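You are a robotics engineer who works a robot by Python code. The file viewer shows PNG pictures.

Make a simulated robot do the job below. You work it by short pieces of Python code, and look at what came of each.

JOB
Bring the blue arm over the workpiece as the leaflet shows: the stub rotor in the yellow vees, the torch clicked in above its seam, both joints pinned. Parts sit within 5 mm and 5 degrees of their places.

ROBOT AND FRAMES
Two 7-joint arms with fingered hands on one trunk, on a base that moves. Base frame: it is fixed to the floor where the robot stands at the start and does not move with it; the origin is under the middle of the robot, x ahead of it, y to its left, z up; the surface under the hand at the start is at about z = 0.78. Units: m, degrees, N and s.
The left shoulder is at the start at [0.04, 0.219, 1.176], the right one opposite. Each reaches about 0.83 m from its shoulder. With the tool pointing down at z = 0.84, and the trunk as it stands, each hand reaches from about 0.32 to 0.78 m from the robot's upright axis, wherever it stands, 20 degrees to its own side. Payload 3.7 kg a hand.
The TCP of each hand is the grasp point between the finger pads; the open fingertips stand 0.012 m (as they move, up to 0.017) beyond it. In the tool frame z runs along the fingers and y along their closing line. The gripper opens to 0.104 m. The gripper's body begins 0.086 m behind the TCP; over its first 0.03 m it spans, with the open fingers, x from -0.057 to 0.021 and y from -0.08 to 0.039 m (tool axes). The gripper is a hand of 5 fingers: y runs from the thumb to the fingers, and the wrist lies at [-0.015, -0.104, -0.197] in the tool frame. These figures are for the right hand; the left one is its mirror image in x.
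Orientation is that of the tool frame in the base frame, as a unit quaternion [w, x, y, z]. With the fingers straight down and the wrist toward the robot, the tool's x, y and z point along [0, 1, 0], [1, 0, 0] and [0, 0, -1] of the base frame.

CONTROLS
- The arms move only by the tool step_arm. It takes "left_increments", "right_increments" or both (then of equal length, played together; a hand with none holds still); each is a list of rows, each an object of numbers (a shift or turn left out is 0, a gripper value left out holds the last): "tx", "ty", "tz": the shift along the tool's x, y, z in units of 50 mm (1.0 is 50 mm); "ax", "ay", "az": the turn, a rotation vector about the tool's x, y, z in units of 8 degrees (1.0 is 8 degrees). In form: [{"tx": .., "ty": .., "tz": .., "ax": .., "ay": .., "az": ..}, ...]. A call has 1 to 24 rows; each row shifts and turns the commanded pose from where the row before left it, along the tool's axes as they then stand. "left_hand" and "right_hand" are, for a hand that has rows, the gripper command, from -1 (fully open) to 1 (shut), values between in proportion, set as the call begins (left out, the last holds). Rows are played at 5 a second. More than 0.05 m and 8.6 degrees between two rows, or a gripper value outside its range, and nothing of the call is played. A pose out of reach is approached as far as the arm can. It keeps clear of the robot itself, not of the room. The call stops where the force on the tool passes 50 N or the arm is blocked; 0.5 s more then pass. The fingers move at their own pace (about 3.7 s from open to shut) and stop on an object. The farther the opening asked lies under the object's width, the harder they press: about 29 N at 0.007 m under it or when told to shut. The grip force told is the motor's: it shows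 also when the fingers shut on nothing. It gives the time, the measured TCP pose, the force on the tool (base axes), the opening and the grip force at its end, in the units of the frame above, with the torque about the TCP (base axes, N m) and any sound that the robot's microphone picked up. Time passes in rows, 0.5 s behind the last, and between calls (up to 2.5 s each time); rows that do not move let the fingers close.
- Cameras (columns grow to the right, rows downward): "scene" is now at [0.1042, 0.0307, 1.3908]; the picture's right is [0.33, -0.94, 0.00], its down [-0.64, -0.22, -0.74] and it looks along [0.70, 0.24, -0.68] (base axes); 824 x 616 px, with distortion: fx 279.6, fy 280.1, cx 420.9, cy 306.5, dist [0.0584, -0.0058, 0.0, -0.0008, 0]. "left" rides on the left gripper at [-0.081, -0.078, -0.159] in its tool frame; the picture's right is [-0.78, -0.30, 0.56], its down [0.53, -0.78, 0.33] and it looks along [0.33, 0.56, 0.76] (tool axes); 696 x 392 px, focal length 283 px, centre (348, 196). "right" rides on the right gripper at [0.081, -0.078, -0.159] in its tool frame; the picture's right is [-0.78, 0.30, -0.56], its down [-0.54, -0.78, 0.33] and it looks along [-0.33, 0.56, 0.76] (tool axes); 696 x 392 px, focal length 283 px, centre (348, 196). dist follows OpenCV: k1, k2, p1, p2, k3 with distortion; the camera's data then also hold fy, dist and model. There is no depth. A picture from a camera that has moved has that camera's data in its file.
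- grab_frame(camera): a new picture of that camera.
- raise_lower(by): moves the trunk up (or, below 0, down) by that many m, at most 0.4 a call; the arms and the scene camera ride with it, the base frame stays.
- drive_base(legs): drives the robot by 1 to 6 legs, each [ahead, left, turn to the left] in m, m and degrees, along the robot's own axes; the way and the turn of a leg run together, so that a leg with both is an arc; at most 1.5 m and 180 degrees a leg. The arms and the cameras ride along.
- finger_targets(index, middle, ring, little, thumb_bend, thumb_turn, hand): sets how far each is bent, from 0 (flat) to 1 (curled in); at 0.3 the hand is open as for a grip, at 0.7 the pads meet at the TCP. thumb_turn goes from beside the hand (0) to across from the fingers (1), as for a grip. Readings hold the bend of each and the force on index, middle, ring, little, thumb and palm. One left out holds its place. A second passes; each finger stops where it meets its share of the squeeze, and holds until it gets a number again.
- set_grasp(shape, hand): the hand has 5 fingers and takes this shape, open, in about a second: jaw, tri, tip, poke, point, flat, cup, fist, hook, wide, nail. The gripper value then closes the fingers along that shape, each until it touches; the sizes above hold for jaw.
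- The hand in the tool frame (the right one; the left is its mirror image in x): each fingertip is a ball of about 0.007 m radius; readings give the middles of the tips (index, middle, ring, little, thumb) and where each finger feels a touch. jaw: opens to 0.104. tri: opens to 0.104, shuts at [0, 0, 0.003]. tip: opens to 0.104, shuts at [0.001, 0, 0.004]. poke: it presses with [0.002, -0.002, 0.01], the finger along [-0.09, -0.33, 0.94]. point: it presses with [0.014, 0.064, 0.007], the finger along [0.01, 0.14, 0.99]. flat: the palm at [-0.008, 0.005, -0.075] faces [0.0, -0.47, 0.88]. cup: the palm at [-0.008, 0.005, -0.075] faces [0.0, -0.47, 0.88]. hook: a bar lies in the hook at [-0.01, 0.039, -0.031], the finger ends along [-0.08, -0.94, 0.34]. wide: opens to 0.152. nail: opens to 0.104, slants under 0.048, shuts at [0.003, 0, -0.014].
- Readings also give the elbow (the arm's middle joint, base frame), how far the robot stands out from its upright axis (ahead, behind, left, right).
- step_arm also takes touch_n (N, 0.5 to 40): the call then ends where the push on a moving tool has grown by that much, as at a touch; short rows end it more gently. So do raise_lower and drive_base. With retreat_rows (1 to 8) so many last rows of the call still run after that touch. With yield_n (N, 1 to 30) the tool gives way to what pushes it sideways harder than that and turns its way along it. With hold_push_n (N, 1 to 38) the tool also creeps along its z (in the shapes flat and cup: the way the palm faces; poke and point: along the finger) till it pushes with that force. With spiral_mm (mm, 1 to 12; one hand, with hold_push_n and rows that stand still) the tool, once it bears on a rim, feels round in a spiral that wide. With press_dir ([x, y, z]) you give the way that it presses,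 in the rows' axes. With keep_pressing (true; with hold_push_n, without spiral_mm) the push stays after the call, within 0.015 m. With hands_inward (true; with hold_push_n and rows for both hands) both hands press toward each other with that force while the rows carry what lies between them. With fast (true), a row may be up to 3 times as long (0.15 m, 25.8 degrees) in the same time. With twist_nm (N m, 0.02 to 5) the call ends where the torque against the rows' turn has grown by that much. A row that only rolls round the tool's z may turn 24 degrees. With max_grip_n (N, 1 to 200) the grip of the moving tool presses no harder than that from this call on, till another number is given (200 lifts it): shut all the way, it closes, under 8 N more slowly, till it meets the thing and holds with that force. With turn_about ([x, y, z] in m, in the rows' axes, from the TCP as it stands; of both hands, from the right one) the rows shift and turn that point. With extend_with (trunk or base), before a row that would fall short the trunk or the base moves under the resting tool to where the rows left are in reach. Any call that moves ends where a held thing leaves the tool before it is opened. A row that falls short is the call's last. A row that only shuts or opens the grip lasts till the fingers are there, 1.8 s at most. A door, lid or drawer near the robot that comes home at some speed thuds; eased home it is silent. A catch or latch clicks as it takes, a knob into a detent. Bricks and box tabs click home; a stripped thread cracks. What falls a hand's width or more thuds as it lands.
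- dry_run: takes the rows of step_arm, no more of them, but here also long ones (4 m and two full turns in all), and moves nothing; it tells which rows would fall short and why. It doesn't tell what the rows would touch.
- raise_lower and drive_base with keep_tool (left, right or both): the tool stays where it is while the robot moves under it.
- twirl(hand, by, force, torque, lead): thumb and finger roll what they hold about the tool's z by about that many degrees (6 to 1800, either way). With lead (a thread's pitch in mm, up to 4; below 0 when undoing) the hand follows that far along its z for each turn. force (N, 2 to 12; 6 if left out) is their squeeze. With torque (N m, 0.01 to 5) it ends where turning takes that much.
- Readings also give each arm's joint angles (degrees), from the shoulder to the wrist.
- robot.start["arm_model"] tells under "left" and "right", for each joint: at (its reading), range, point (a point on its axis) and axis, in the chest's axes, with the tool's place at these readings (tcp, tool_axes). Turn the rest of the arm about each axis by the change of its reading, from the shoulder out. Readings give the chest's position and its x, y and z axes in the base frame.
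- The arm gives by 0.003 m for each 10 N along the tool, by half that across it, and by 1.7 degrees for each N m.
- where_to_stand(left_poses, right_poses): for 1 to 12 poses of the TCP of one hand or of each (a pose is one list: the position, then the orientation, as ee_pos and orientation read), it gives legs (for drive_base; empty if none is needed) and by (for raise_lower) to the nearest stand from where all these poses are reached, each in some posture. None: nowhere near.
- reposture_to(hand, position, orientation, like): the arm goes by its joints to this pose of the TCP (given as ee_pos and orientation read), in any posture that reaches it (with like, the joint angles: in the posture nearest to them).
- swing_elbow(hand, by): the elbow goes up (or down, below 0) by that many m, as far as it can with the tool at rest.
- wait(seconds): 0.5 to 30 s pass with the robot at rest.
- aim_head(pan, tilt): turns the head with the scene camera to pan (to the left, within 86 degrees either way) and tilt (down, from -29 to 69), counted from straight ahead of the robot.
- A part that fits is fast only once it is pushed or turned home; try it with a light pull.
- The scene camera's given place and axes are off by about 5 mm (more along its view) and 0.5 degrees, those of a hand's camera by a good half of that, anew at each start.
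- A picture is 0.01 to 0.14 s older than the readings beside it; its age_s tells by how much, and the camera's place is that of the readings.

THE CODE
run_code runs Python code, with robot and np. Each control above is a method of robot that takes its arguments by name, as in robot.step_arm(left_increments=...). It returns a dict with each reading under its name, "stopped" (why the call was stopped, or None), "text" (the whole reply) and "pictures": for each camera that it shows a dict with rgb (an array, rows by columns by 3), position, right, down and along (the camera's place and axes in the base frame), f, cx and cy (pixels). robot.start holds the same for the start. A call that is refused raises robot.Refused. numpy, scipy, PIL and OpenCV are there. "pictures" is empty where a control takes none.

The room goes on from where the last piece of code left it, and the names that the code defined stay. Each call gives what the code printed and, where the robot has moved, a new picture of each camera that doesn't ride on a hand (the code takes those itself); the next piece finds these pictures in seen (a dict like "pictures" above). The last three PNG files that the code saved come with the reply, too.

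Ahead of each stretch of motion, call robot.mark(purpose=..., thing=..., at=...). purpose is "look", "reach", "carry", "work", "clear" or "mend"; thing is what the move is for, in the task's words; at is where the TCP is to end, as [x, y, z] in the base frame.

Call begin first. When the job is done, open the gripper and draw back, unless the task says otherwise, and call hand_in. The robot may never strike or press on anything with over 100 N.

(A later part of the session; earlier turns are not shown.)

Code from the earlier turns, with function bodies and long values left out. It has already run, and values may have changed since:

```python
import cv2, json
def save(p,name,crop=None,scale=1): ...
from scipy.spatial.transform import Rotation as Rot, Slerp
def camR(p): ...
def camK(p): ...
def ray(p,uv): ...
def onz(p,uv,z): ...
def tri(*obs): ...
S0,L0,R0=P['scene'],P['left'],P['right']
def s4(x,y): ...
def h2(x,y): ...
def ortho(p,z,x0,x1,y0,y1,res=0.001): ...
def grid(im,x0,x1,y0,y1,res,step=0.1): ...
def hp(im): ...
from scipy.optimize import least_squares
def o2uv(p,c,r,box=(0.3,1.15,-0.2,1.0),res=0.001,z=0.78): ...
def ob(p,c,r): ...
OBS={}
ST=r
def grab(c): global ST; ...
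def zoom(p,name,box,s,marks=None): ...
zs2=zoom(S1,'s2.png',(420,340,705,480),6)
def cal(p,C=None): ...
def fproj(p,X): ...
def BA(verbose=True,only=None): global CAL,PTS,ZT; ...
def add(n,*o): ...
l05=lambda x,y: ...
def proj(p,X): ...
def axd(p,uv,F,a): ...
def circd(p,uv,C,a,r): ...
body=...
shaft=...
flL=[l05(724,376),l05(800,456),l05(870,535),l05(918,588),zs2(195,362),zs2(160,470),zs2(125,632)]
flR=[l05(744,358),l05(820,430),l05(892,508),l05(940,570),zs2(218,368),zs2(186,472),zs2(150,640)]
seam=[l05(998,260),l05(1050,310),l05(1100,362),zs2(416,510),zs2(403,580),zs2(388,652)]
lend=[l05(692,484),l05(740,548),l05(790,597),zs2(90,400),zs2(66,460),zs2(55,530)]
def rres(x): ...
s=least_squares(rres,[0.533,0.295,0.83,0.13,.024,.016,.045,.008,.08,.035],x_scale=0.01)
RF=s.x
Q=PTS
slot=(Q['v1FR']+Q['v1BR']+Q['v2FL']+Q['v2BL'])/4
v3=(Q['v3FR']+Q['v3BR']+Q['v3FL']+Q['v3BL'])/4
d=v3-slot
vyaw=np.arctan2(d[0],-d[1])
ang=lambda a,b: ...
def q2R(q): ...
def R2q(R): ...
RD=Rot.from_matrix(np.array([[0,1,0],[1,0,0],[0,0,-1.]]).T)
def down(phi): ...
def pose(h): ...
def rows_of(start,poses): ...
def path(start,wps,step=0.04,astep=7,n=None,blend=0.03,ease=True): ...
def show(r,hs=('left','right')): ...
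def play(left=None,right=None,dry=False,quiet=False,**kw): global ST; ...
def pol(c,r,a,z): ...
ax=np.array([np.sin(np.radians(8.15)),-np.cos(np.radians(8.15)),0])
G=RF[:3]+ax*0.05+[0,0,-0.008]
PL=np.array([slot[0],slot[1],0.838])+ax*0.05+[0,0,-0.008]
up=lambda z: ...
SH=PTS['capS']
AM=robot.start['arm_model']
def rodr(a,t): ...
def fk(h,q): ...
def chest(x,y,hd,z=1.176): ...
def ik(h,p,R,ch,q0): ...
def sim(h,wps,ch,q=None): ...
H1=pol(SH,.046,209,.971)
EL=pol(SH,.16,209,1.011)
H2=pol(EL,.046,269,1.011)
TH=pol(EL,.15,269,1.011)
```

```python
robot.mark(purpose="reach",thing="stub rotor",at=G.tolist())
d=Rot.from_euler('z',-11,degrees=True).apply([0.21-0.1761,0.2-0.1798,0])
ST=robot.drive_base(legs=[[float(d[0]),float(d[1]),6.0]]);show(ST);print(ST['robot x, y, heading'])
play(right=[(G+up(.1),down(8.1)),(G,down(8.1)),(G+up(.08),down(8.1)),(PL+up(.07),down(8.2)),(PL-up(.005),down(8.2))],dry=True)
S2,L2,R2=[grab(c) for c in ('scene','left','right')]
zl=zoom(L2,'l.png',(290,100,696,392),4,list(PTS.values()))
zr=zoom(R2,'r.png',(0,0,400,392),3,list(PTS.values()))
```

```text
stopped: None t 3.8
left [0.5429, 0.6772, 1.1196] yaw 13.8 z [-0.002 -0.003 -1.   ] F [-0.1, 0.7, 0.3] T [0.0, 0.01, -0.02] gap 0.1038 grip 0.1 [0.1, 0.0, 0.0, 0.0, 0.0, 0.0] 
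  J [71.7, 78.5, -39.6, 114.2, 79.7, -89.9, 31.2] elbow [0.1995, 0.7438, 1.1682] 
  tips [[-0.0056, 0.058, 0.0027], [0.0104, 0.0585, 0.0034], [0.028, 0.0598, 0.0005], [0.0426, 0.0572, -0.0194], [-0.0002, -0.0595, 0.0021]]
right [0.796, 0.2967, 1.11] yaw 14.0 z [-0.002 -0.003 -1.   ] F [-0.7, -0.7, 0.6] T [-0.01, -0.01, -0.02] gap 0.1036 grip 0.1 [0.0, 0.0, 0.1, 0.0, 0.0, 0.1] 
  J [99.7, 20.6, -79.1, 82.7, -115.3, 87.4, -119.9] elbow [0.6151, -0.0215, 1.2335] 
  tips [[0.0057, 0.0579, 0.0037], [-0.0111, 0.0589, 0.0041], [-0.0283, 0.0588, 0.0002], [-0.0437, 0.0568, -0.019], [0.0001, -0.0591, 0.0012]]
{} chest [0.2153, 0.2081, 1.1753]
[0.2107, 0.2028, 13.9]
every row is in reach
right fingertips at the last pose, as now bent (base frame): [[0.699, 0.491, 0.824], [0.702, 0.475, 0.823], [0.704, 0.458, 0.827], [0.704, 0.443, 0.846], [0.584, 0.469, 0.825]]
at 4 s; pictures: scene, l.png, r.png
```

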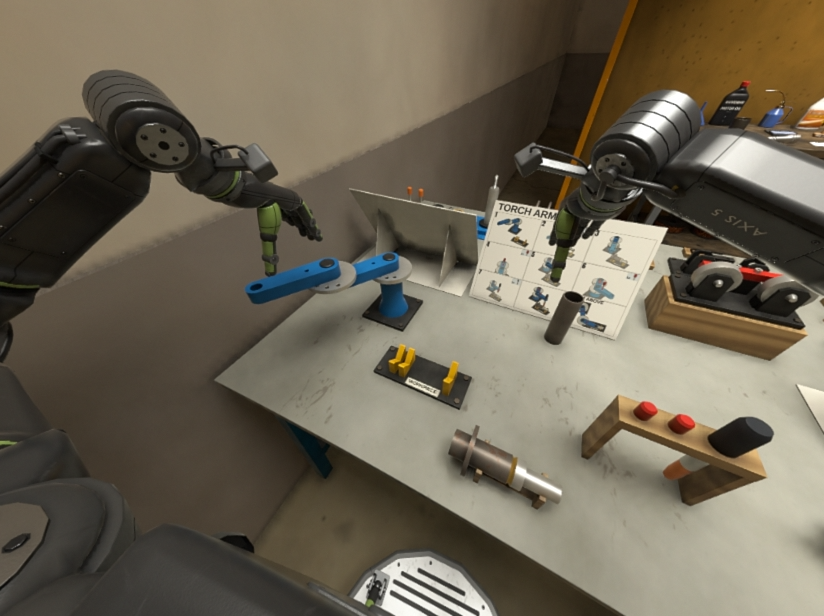

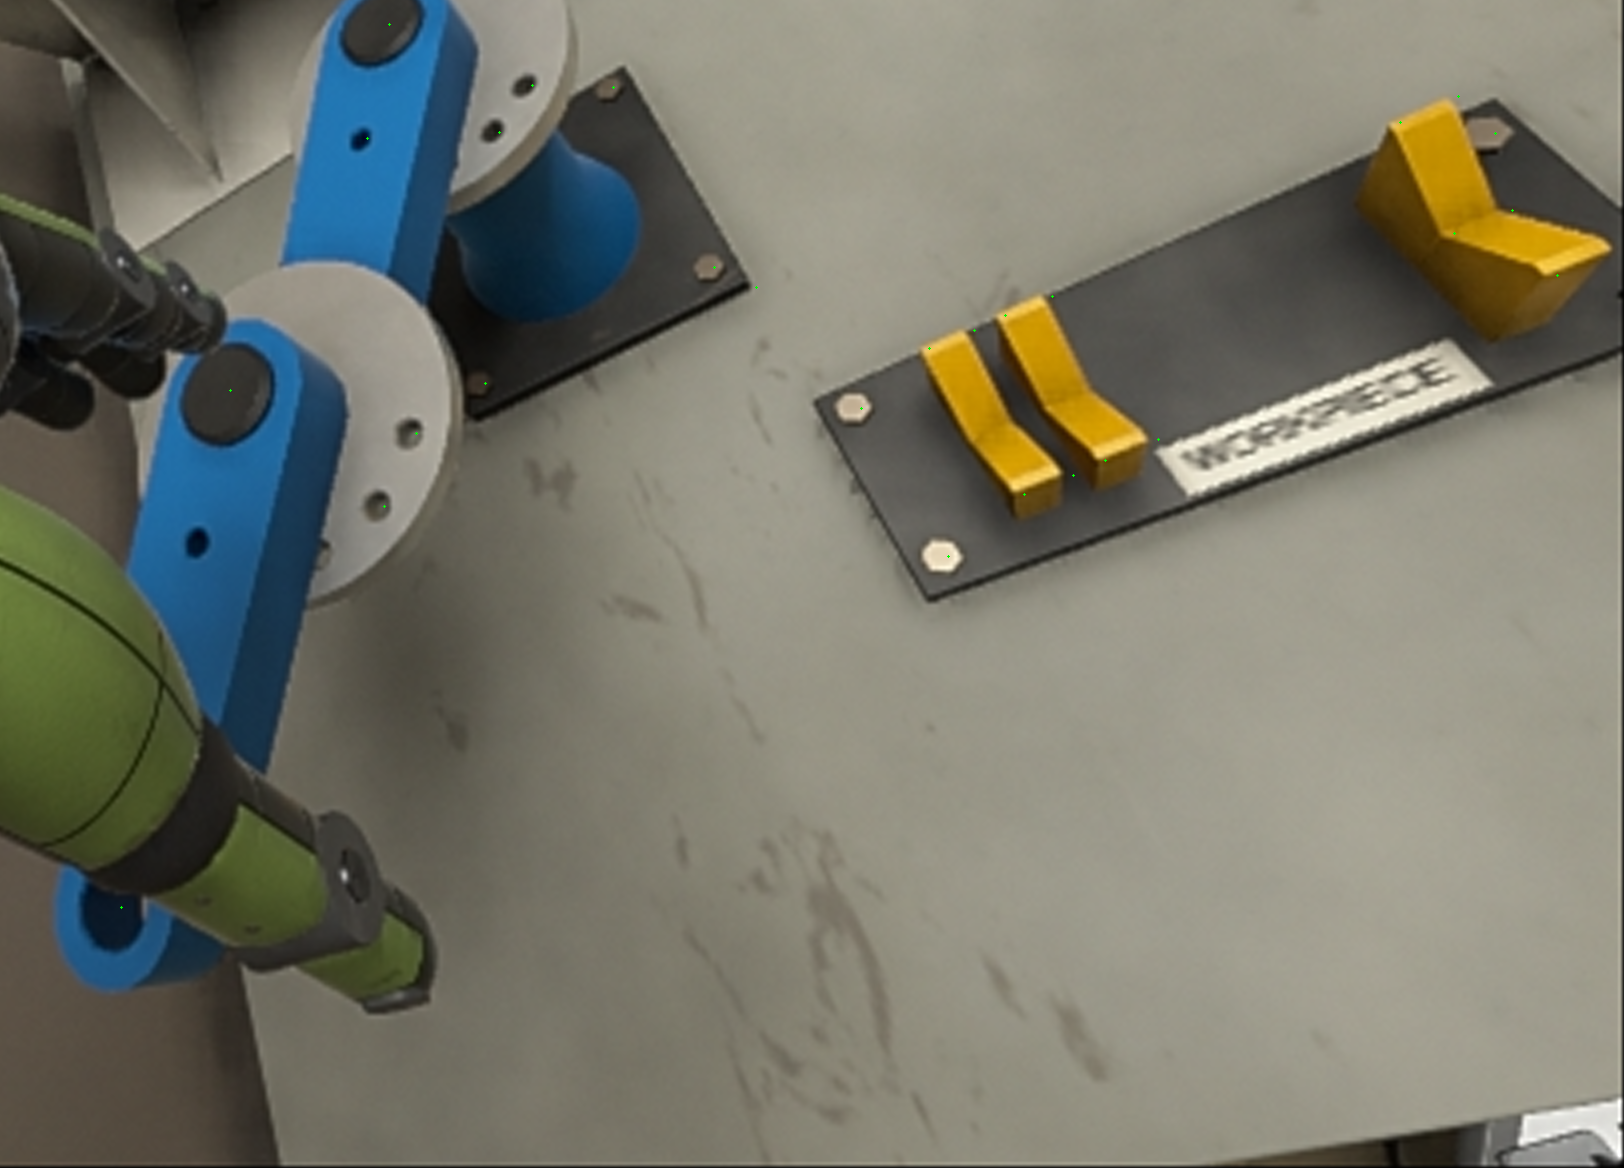

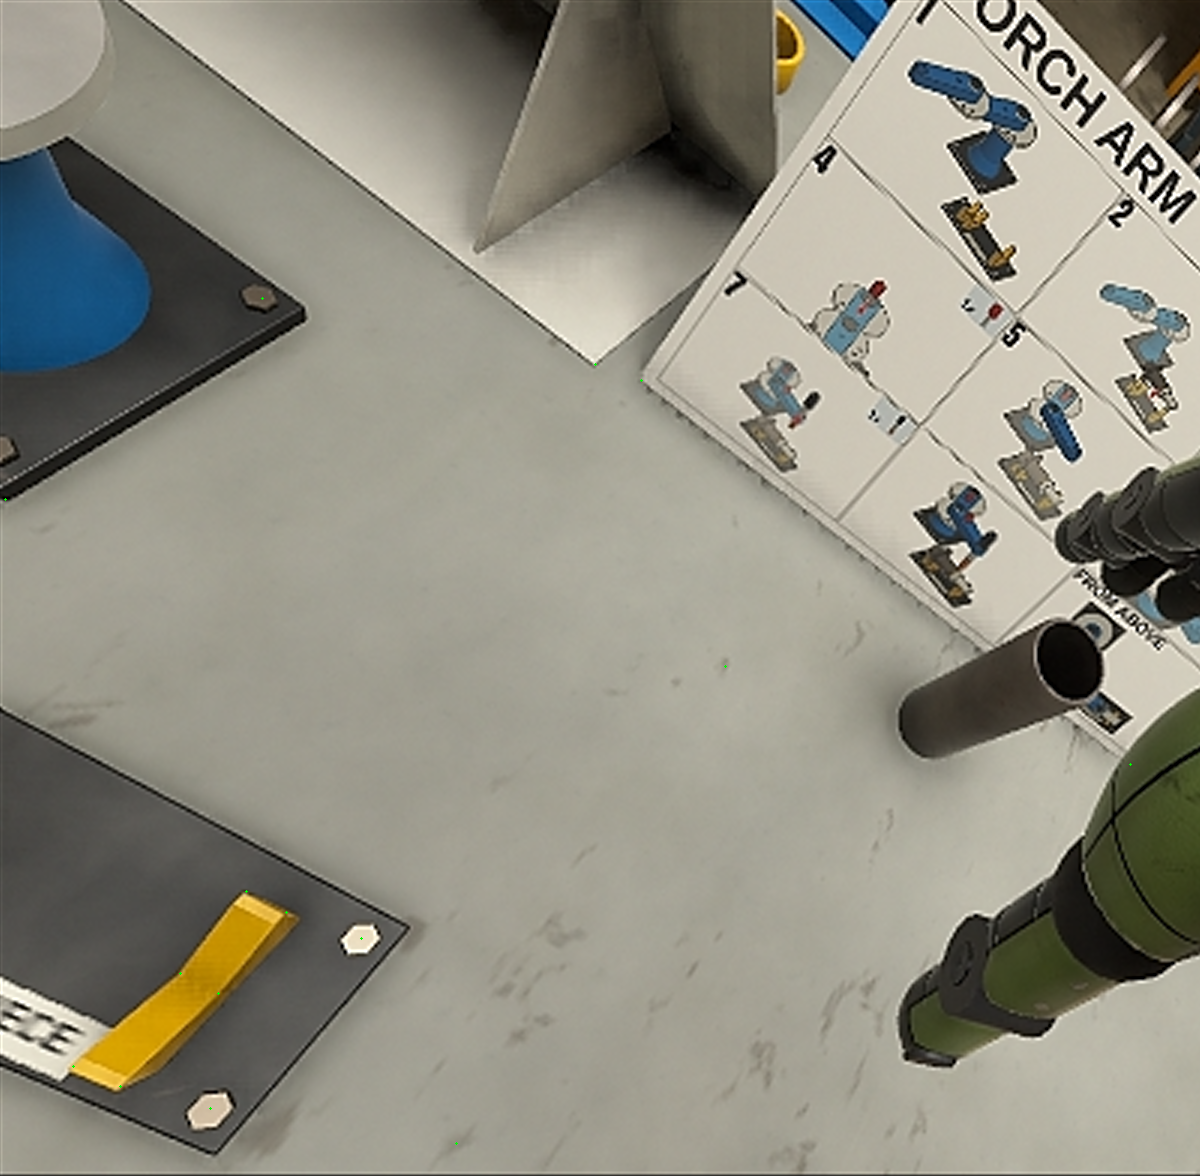

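```python
L2b=grab('left');print(L2['position'],L2b['position'],L2['along'],L2b['along'],cv2.phaseCorrelate(hp(L2['rgb'])[:, 380:],hp(L2b['rgb'])[:,380:]))
S2=grab('scene')
robot.mark(purpose="reach",thing="stub rotor",at=G.tolist())
pp=path(pose('right'),[(G+[0.02,0.005,0.17],down(8.1)),(G+up(.07),down(8.1))],step=0.042,blend=0.08)
print(len(pp))
play(right=pp,right_hand=-0.6)
R3=grab('right');S3=grab('scene')
def ring(C,a,r,n=40):
    a=np.array(a,float);e1=np.cross(a,[0.3,0.1,1.] if abs(a[2])<.9 else [1,0,0]);e1/=np.linalg.norm(e1);e2=np.cross(a,e1);t=np.linspace(0,2*np.pi,n)[:,None]
    return C+r*(np.cos(t)*e1+np.sin(t)*e2)
def rotor(F,a=ax): return np.vstack([ring(F+a*s,a,r) for s,r in((-.035,.023),(-.0035,.044),(.0035,.044),(.0794,.023),(.155,.015))])
zr=zoom(R3,'r.png',(0,0,500,392),3,np.vstack([rotor(RF[:3]),list(PTS.values())]))
```

```text
[0.4877 0.5817 1.2794] [0.4877 0.5817 1.2794] [ 0.4573  0.4545 -0.7644] [ 0.4573  0.4545 -0.7644] ((-0.0030290158625803087, -0.0015109334383680562), 0.9935773794353008)
11
stopped: None t 7.0
right [0.5383, 0.2432, 0.8924] yaw 7.9 z [ 0.001  0.002 -1.   ] F [0.7, -0.6, 1.0] T [0.01, 0.01, 0.0] gap 0.0811 grip 0.0 [0.1, 0.1, 0.1, 0.0, 0.1, 0.1] 
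  J [88.3, 18.6, -109.8, 136.9, -136.0, 100.1, -52.9] elbow [0.6197, -0.0074, 1.1582] 
  tips [[0.0058, 0.0485, 0.0044], [-0.0114, 0.0485, 0.0038], [-0.0269, 0.05, -0.0001], [-0.0414, 0.0466, -0.0143], [0.0002, -0.0485, 0.0028]]
{"right joints allow a turn about the tool's z of": [270.0, -90.0]} chest [0.2131, 0.2066, 1.176]
at 7 s; pictures: scene, r.png
```

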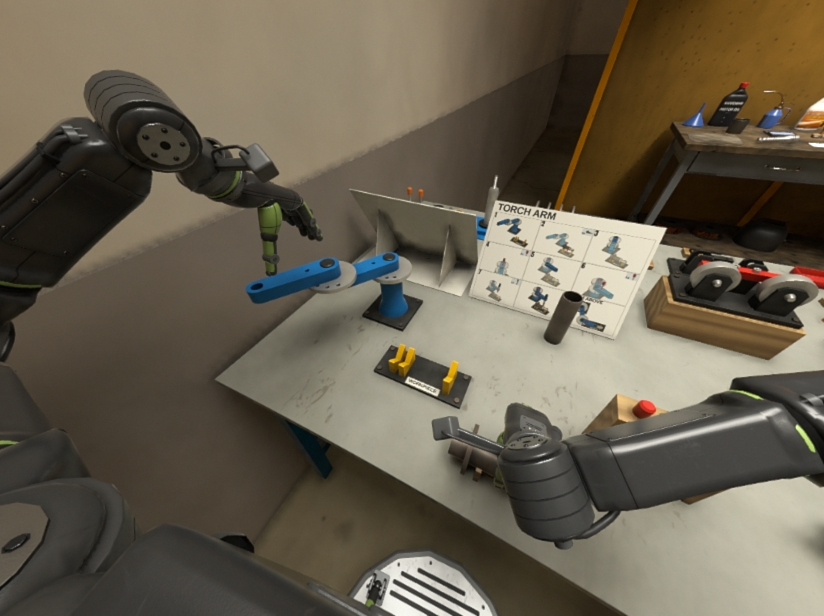

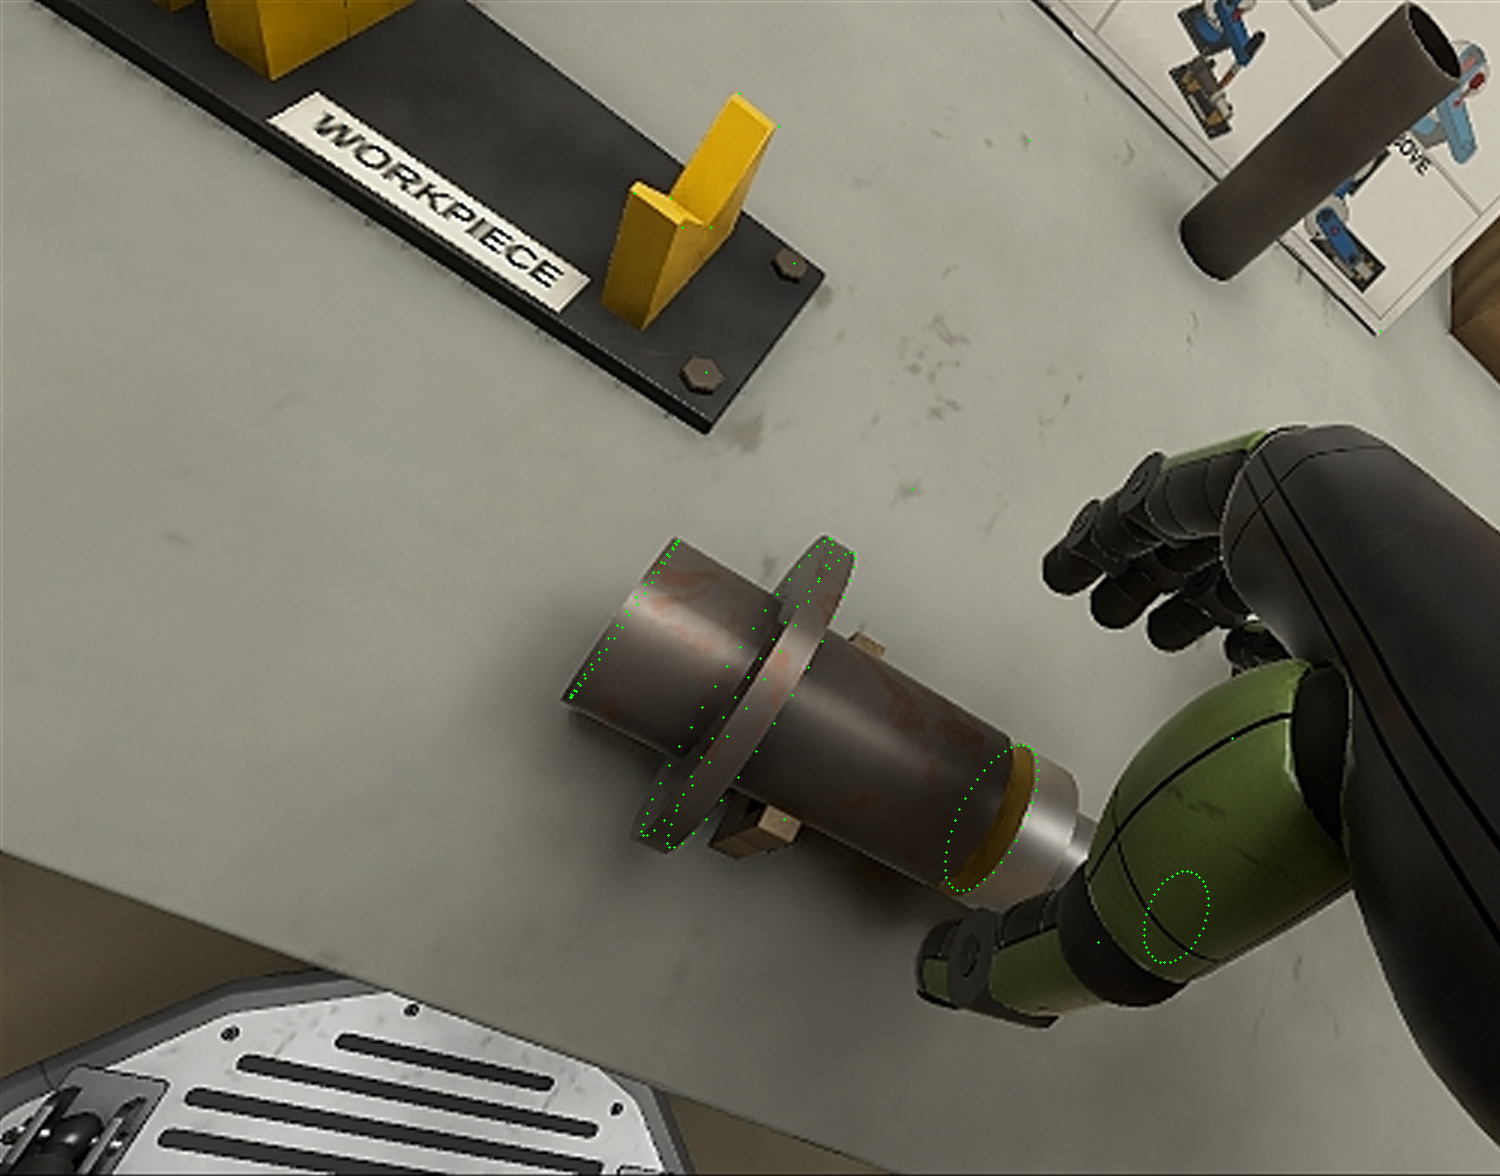

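```python
play(right=path(pose('right'),[(G+up(.04),down(8.1)),(G,down(8.1))],step=0.025),right_hand=-0.35)
play(right=[pose('right')]*6,right_hand=1.0)
R4=grab('right')
zr=zoom(R4,'r.png',(100,100,500,392),4,np.vstack([rotor(RF[:3]),list(PTS.values())]))
```

```text
stopped: None t 8.5
right [0.5432, 0.2456, 0.8207] yaw 8.4 z [ 0.002 -0.001 -1.   ] F [-0.5, -0.9, 0.1] T [0.02, 0.01, -0.04] gap 0.0682 grip 0.0 [0.0, 0.1, 0.1, 0.0, 0.0, 0.0] 
  J [80.9, 16.8, -119.0, 129.4, -147.8, 94.8, -51.7] elbow [0.6141, 0.0021, 1.1178] 
  tips [[0.0062, 0.0422, 0.0034], [-0.0116, 0.042, 0.0034], [-0.0273, 0.044, 0.0003], [-0.0422, 0.0427, -0.0127], [-0.0002, -0.0431, 0.0029]]
{"right joints allow a turn about the tool's z of": [310.0, -90.0]} chest [0.2131, 0.2067, 1.176]
stopped: None t 11.2
right [0.5411, 0.2446, 0.8182] yaw 8.7 z [-0.001 -0.002 -1.   ] F [-2.6, 0.5, -2.3] T [0.0, -0.06, 0.12] gap 0.0334 grip 28.5 [13.8, 7.2, 4.1, 0.1, 26.7, 0.0] 
  J [80.7, 16.9, -119.5, 129.3, -148.3, 94.5, -51.7] elbow [0.617, 0.0011, 1.1172] 
  tips [[0.0052, 0.0222, 0.0027], [-0.0115, 0.0221, 0.004], [-0.0283, 0.0247, 0.0004], [-0.0431, 0.0388, -0.0119], [0.0004, -0.0262, 0.0038]]
{'left_mean force': [0.03, -0.09, -0.04], 'right_mean force': [-0.83, 0.11, -0.86], 'right_touch': [[0.0043, 0.0204, 0.0002], [-0.0107, 0.0187, 0.0007], [-0.0281, 0.0196, -0.0018], None, [0.0004, -0.0242, -0.0028]], "right joints allow a turn about the tool's z of": [310.0, -90.0]} chest [0.2132, 0.2067, 1.176]
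at 11 s; pictures: scene, r.png
```

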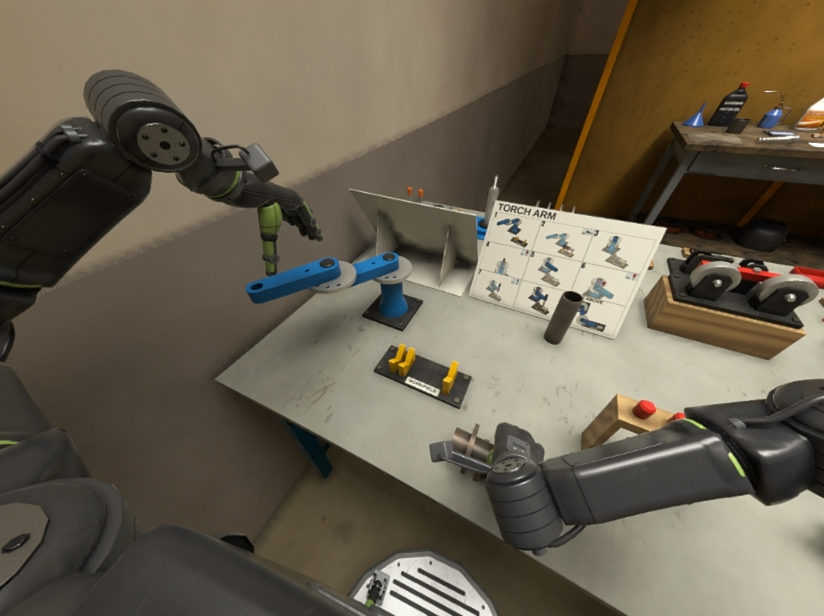

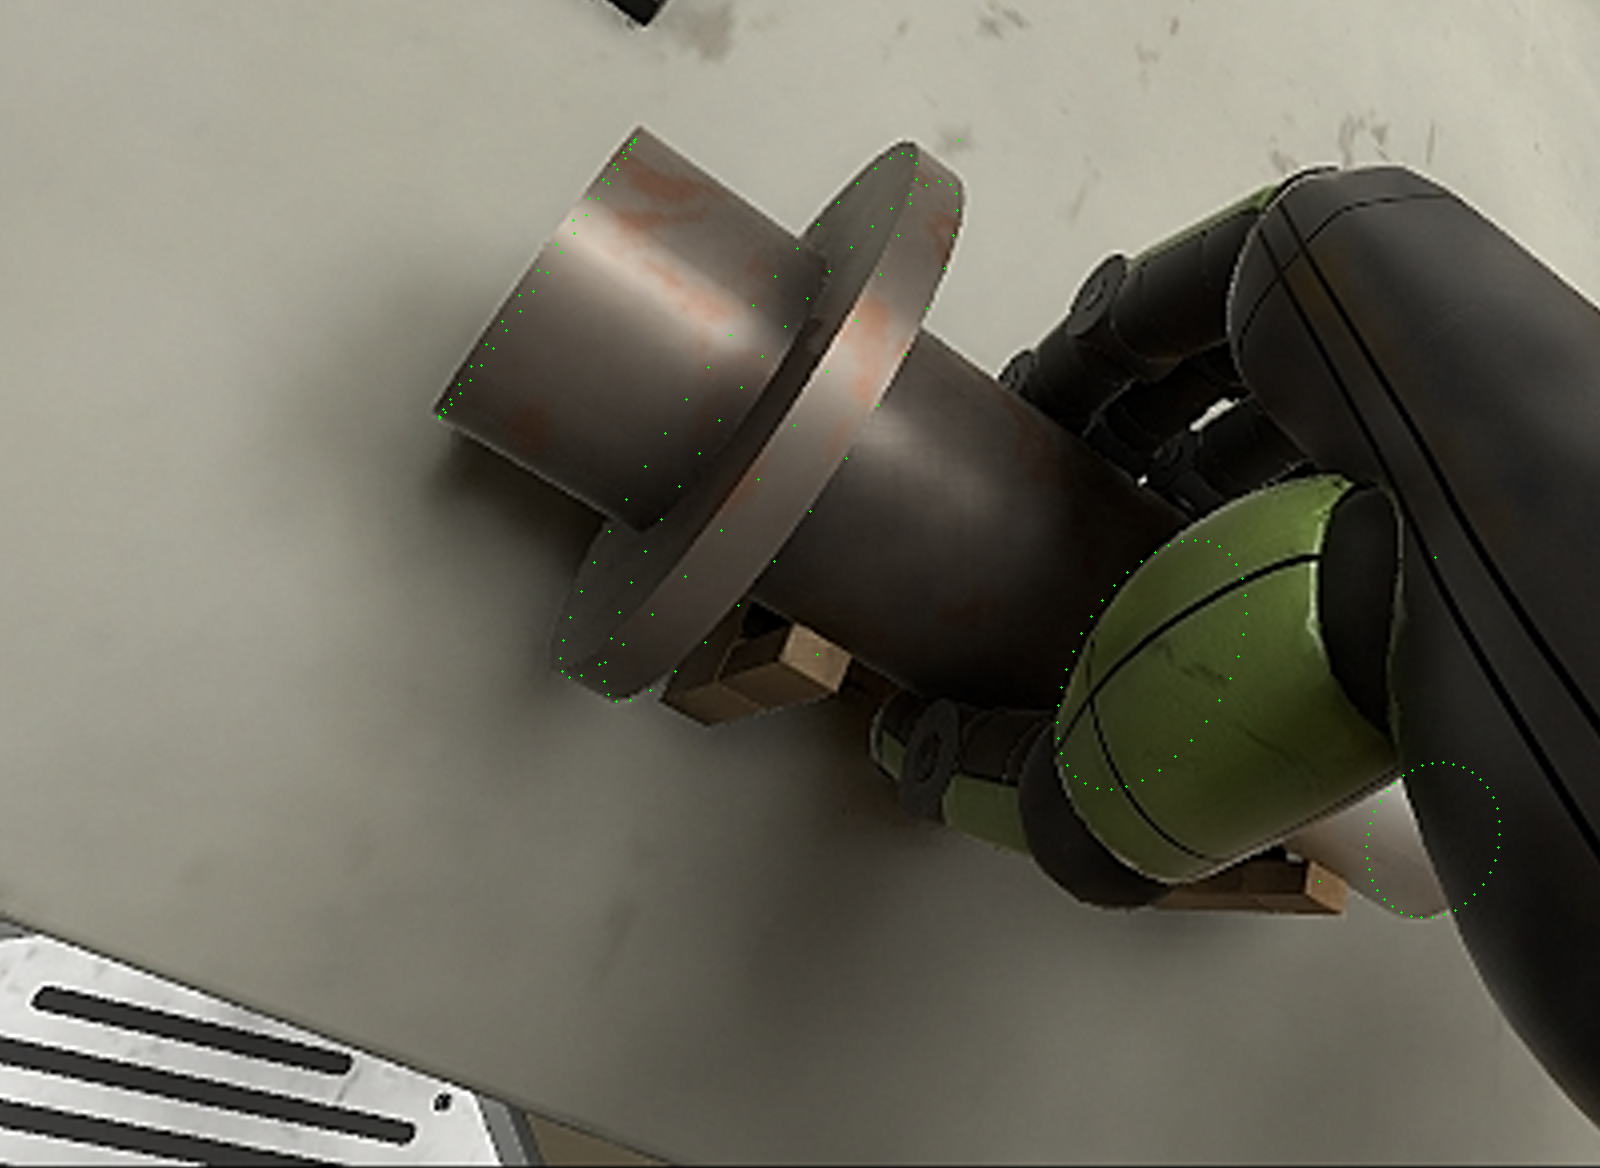

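```python
robot.mark(purpose="carry",thing="stub rotor",at=PL.tolist())
p0,R0_=pose('right')
pp=path((p0,R0_),[(p0+up(.075),R0_),(PL+up(.06),R0_),(PL+up(.038),R0_)],step=0.028,blend=0.035)
print(len(pp));play(right=pp)
R5=grab('right');S5=grab('scene');L5=grab('left')
Fn=RF[:3]+pose('right')[0]-p0
M=np.vstack([rotor(Fn),list(PTS.values())])
zr=zoom(R5,'r.png',(100,100,500,392),4,M);zl=zoom(L5,'l.png',(440,60,696,280),5,M);zs=zoom(S5,'s.png',(340,290,520,430),7,M)
```

```text
14
stopped: None t 15.1
right [0.6467, 0.4797, 0.8712] yaw 8.2 z [ 0.003  0.    -1.   ] F [-0.7, -1.3, -13.9] T [0.07, -0.01, 0.01] gap 0.0324 grip 28.6 [14.2, 8.3, 5.9, 0.0, 27.5, 0.1] 
  J [77.1, -12.2, -95.4, 72.3, -138.5, 85.6, -85.1] elbow [0.5688, 0.1543, 1.1079] 
  tips [[0.0052, 0.0222, 0.0027], [-0.011, 0.0227, 0.0038], [-0.0276, 0.0255, -0.0008], [-0.0418, 0.0355, -0.0118], [-0.001, -0.0262, 0.0027]]
{'right_touch': [[0.0048, 0.0202, -0.0004], [-0.0112, 0.0188, 0.0006], [-0.0278, 0.0208, -0.0019], None, [-0.0017, -0.0231, -0.0033]], "right joints allow a turn about the tool's z of": [20.0, -70.0]} chest [0.2141, 0.2089, 1.1742]
at 15 s; pictures: scene, r.png, l.png, s.png
```

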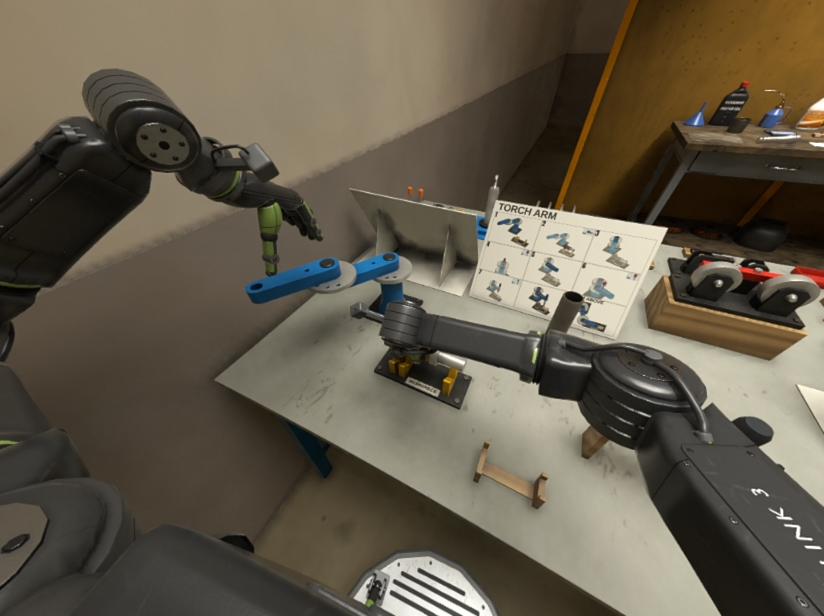

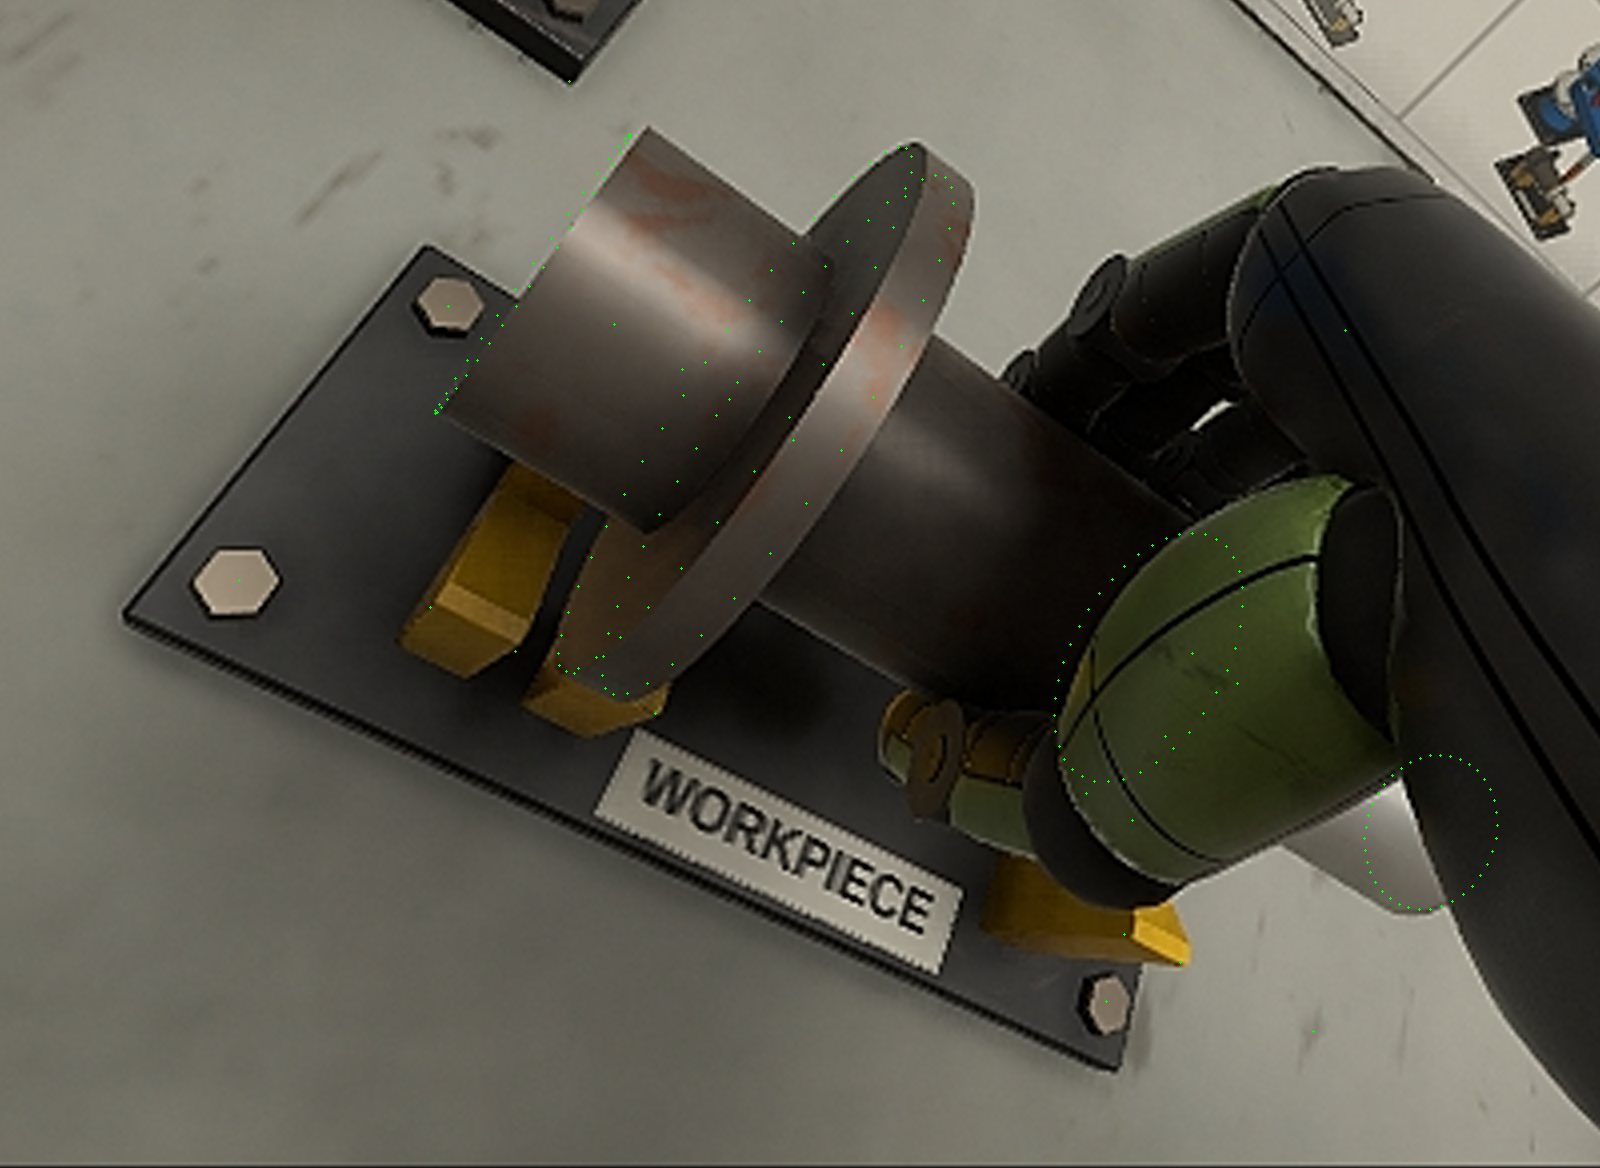

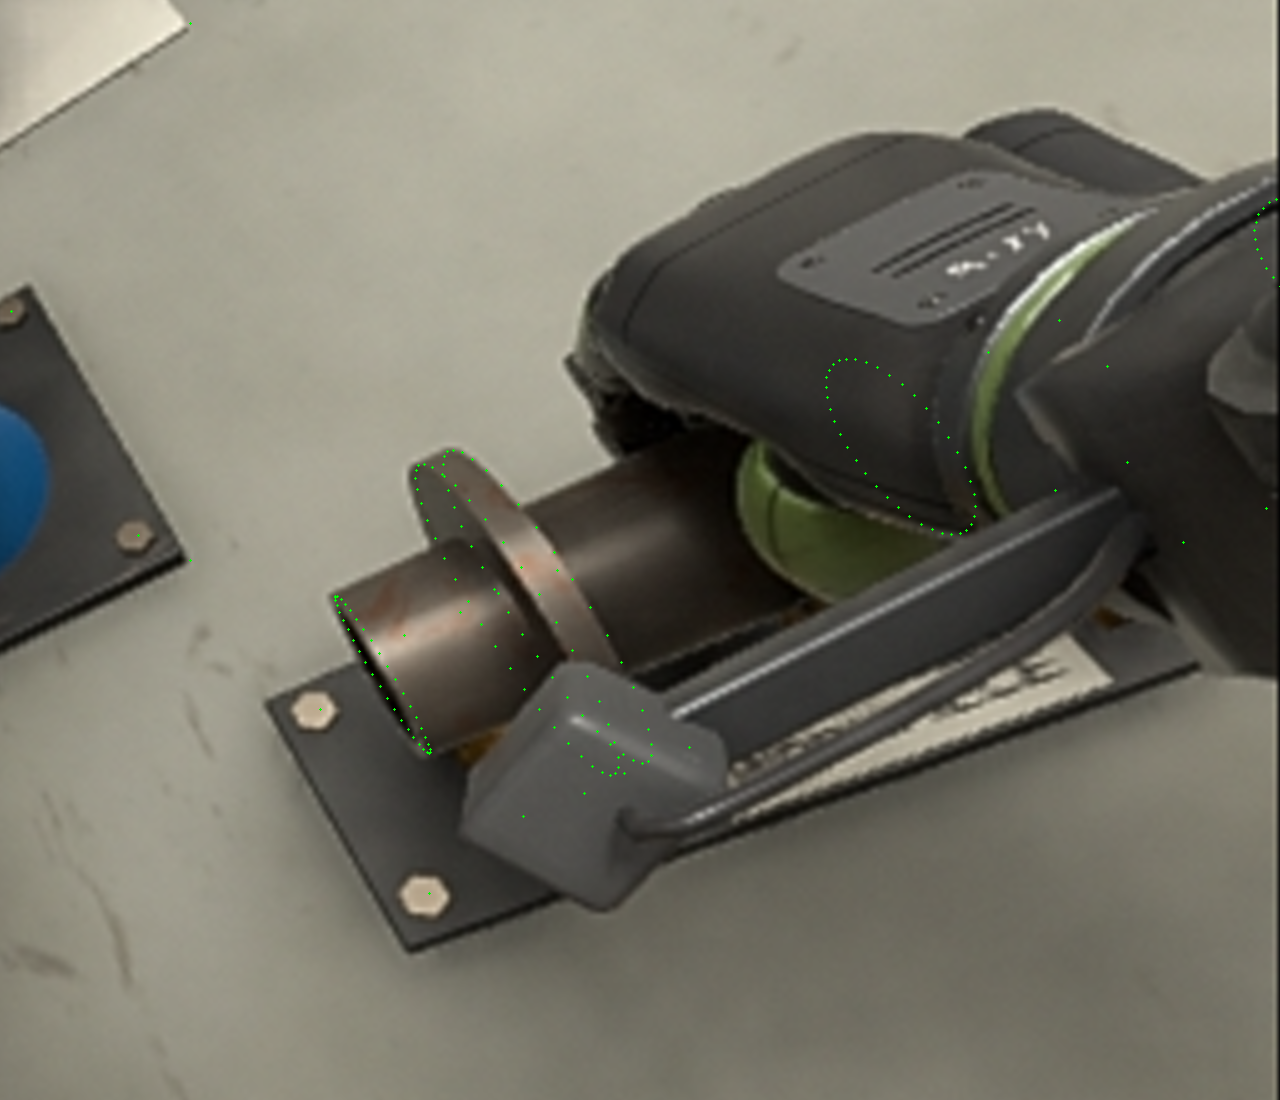

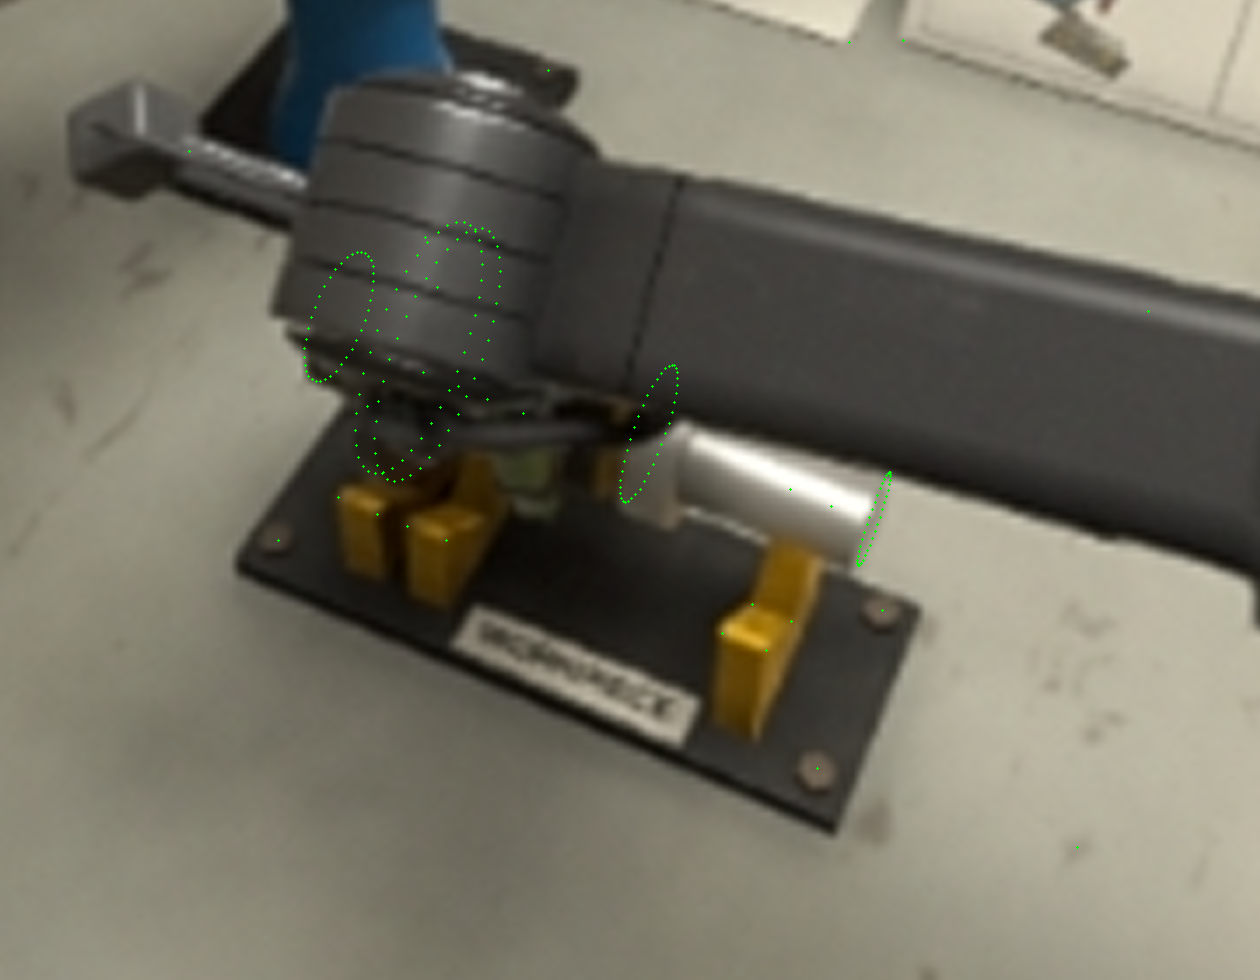

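```python
p,R=pose('right');print(Fn)
d=np.array([-0.0038,-0.0002,0])
pp=[(p+d*0.7-up(.004),R),(p+d-up(.010),R)]+[(p+d-up(z),R) for z in (.02,.03,.037,.041,.044,.047,.049)]
play(right=pp,touch_n=9)
R6=grab('right');S6=grab('scene');L6=grab('left')
FP=np.array([slot[0],slot[1],.838]);M=np.vstack([rotor(FP),list(PTS.values())])
zr=zoom(R6,'r.png',(100,100,500,392),4,M);zl=zoom(L6,'l.png',(440,60,696,280),5,M)
```

```text
[0.6401 0.5302 0.8812]
stopped: None t 17.9
right [0.6411, 0.48, 0.8213] yaw 8.4 z [-0.001 -0.004 -1.   ] F [-2.9, -0.4, -11.4] T [0.06, -0.04, 0.04] gap 0.0302 grip 29.1 [13.0, 5.6, 3.1, 0.0, 23.1, 0.0] 
  J [70.0, -13.0, -96.5, 68.4, -145.0, 82.5, -85.4] elbow [0.5595, 0.156, 1.0698] 
  tips [[0.0046, 0.019, 0.0027], [-0.0114, 0.0188, 0.0033], [-0.0269, 0.0221, -0.0003], [-0.0418, 0.0355, -0.0118], [-0.0011, -0.0206, 0.0018]]
{'right_touch': [[0.0059, 0.0189, -0.0039], [-0.0104, 0.0157, -0.001], [-0.0276, 0.0182, -0.0044], None, [-0.0011, -0.0203, -0.0083]], "right joints allow a turn about the tool's z of": [20.0, -70.0]} chest [0.2123, 0.2083, 1.1765]
at 18 s; pictures: scene, r.png, l.png
```

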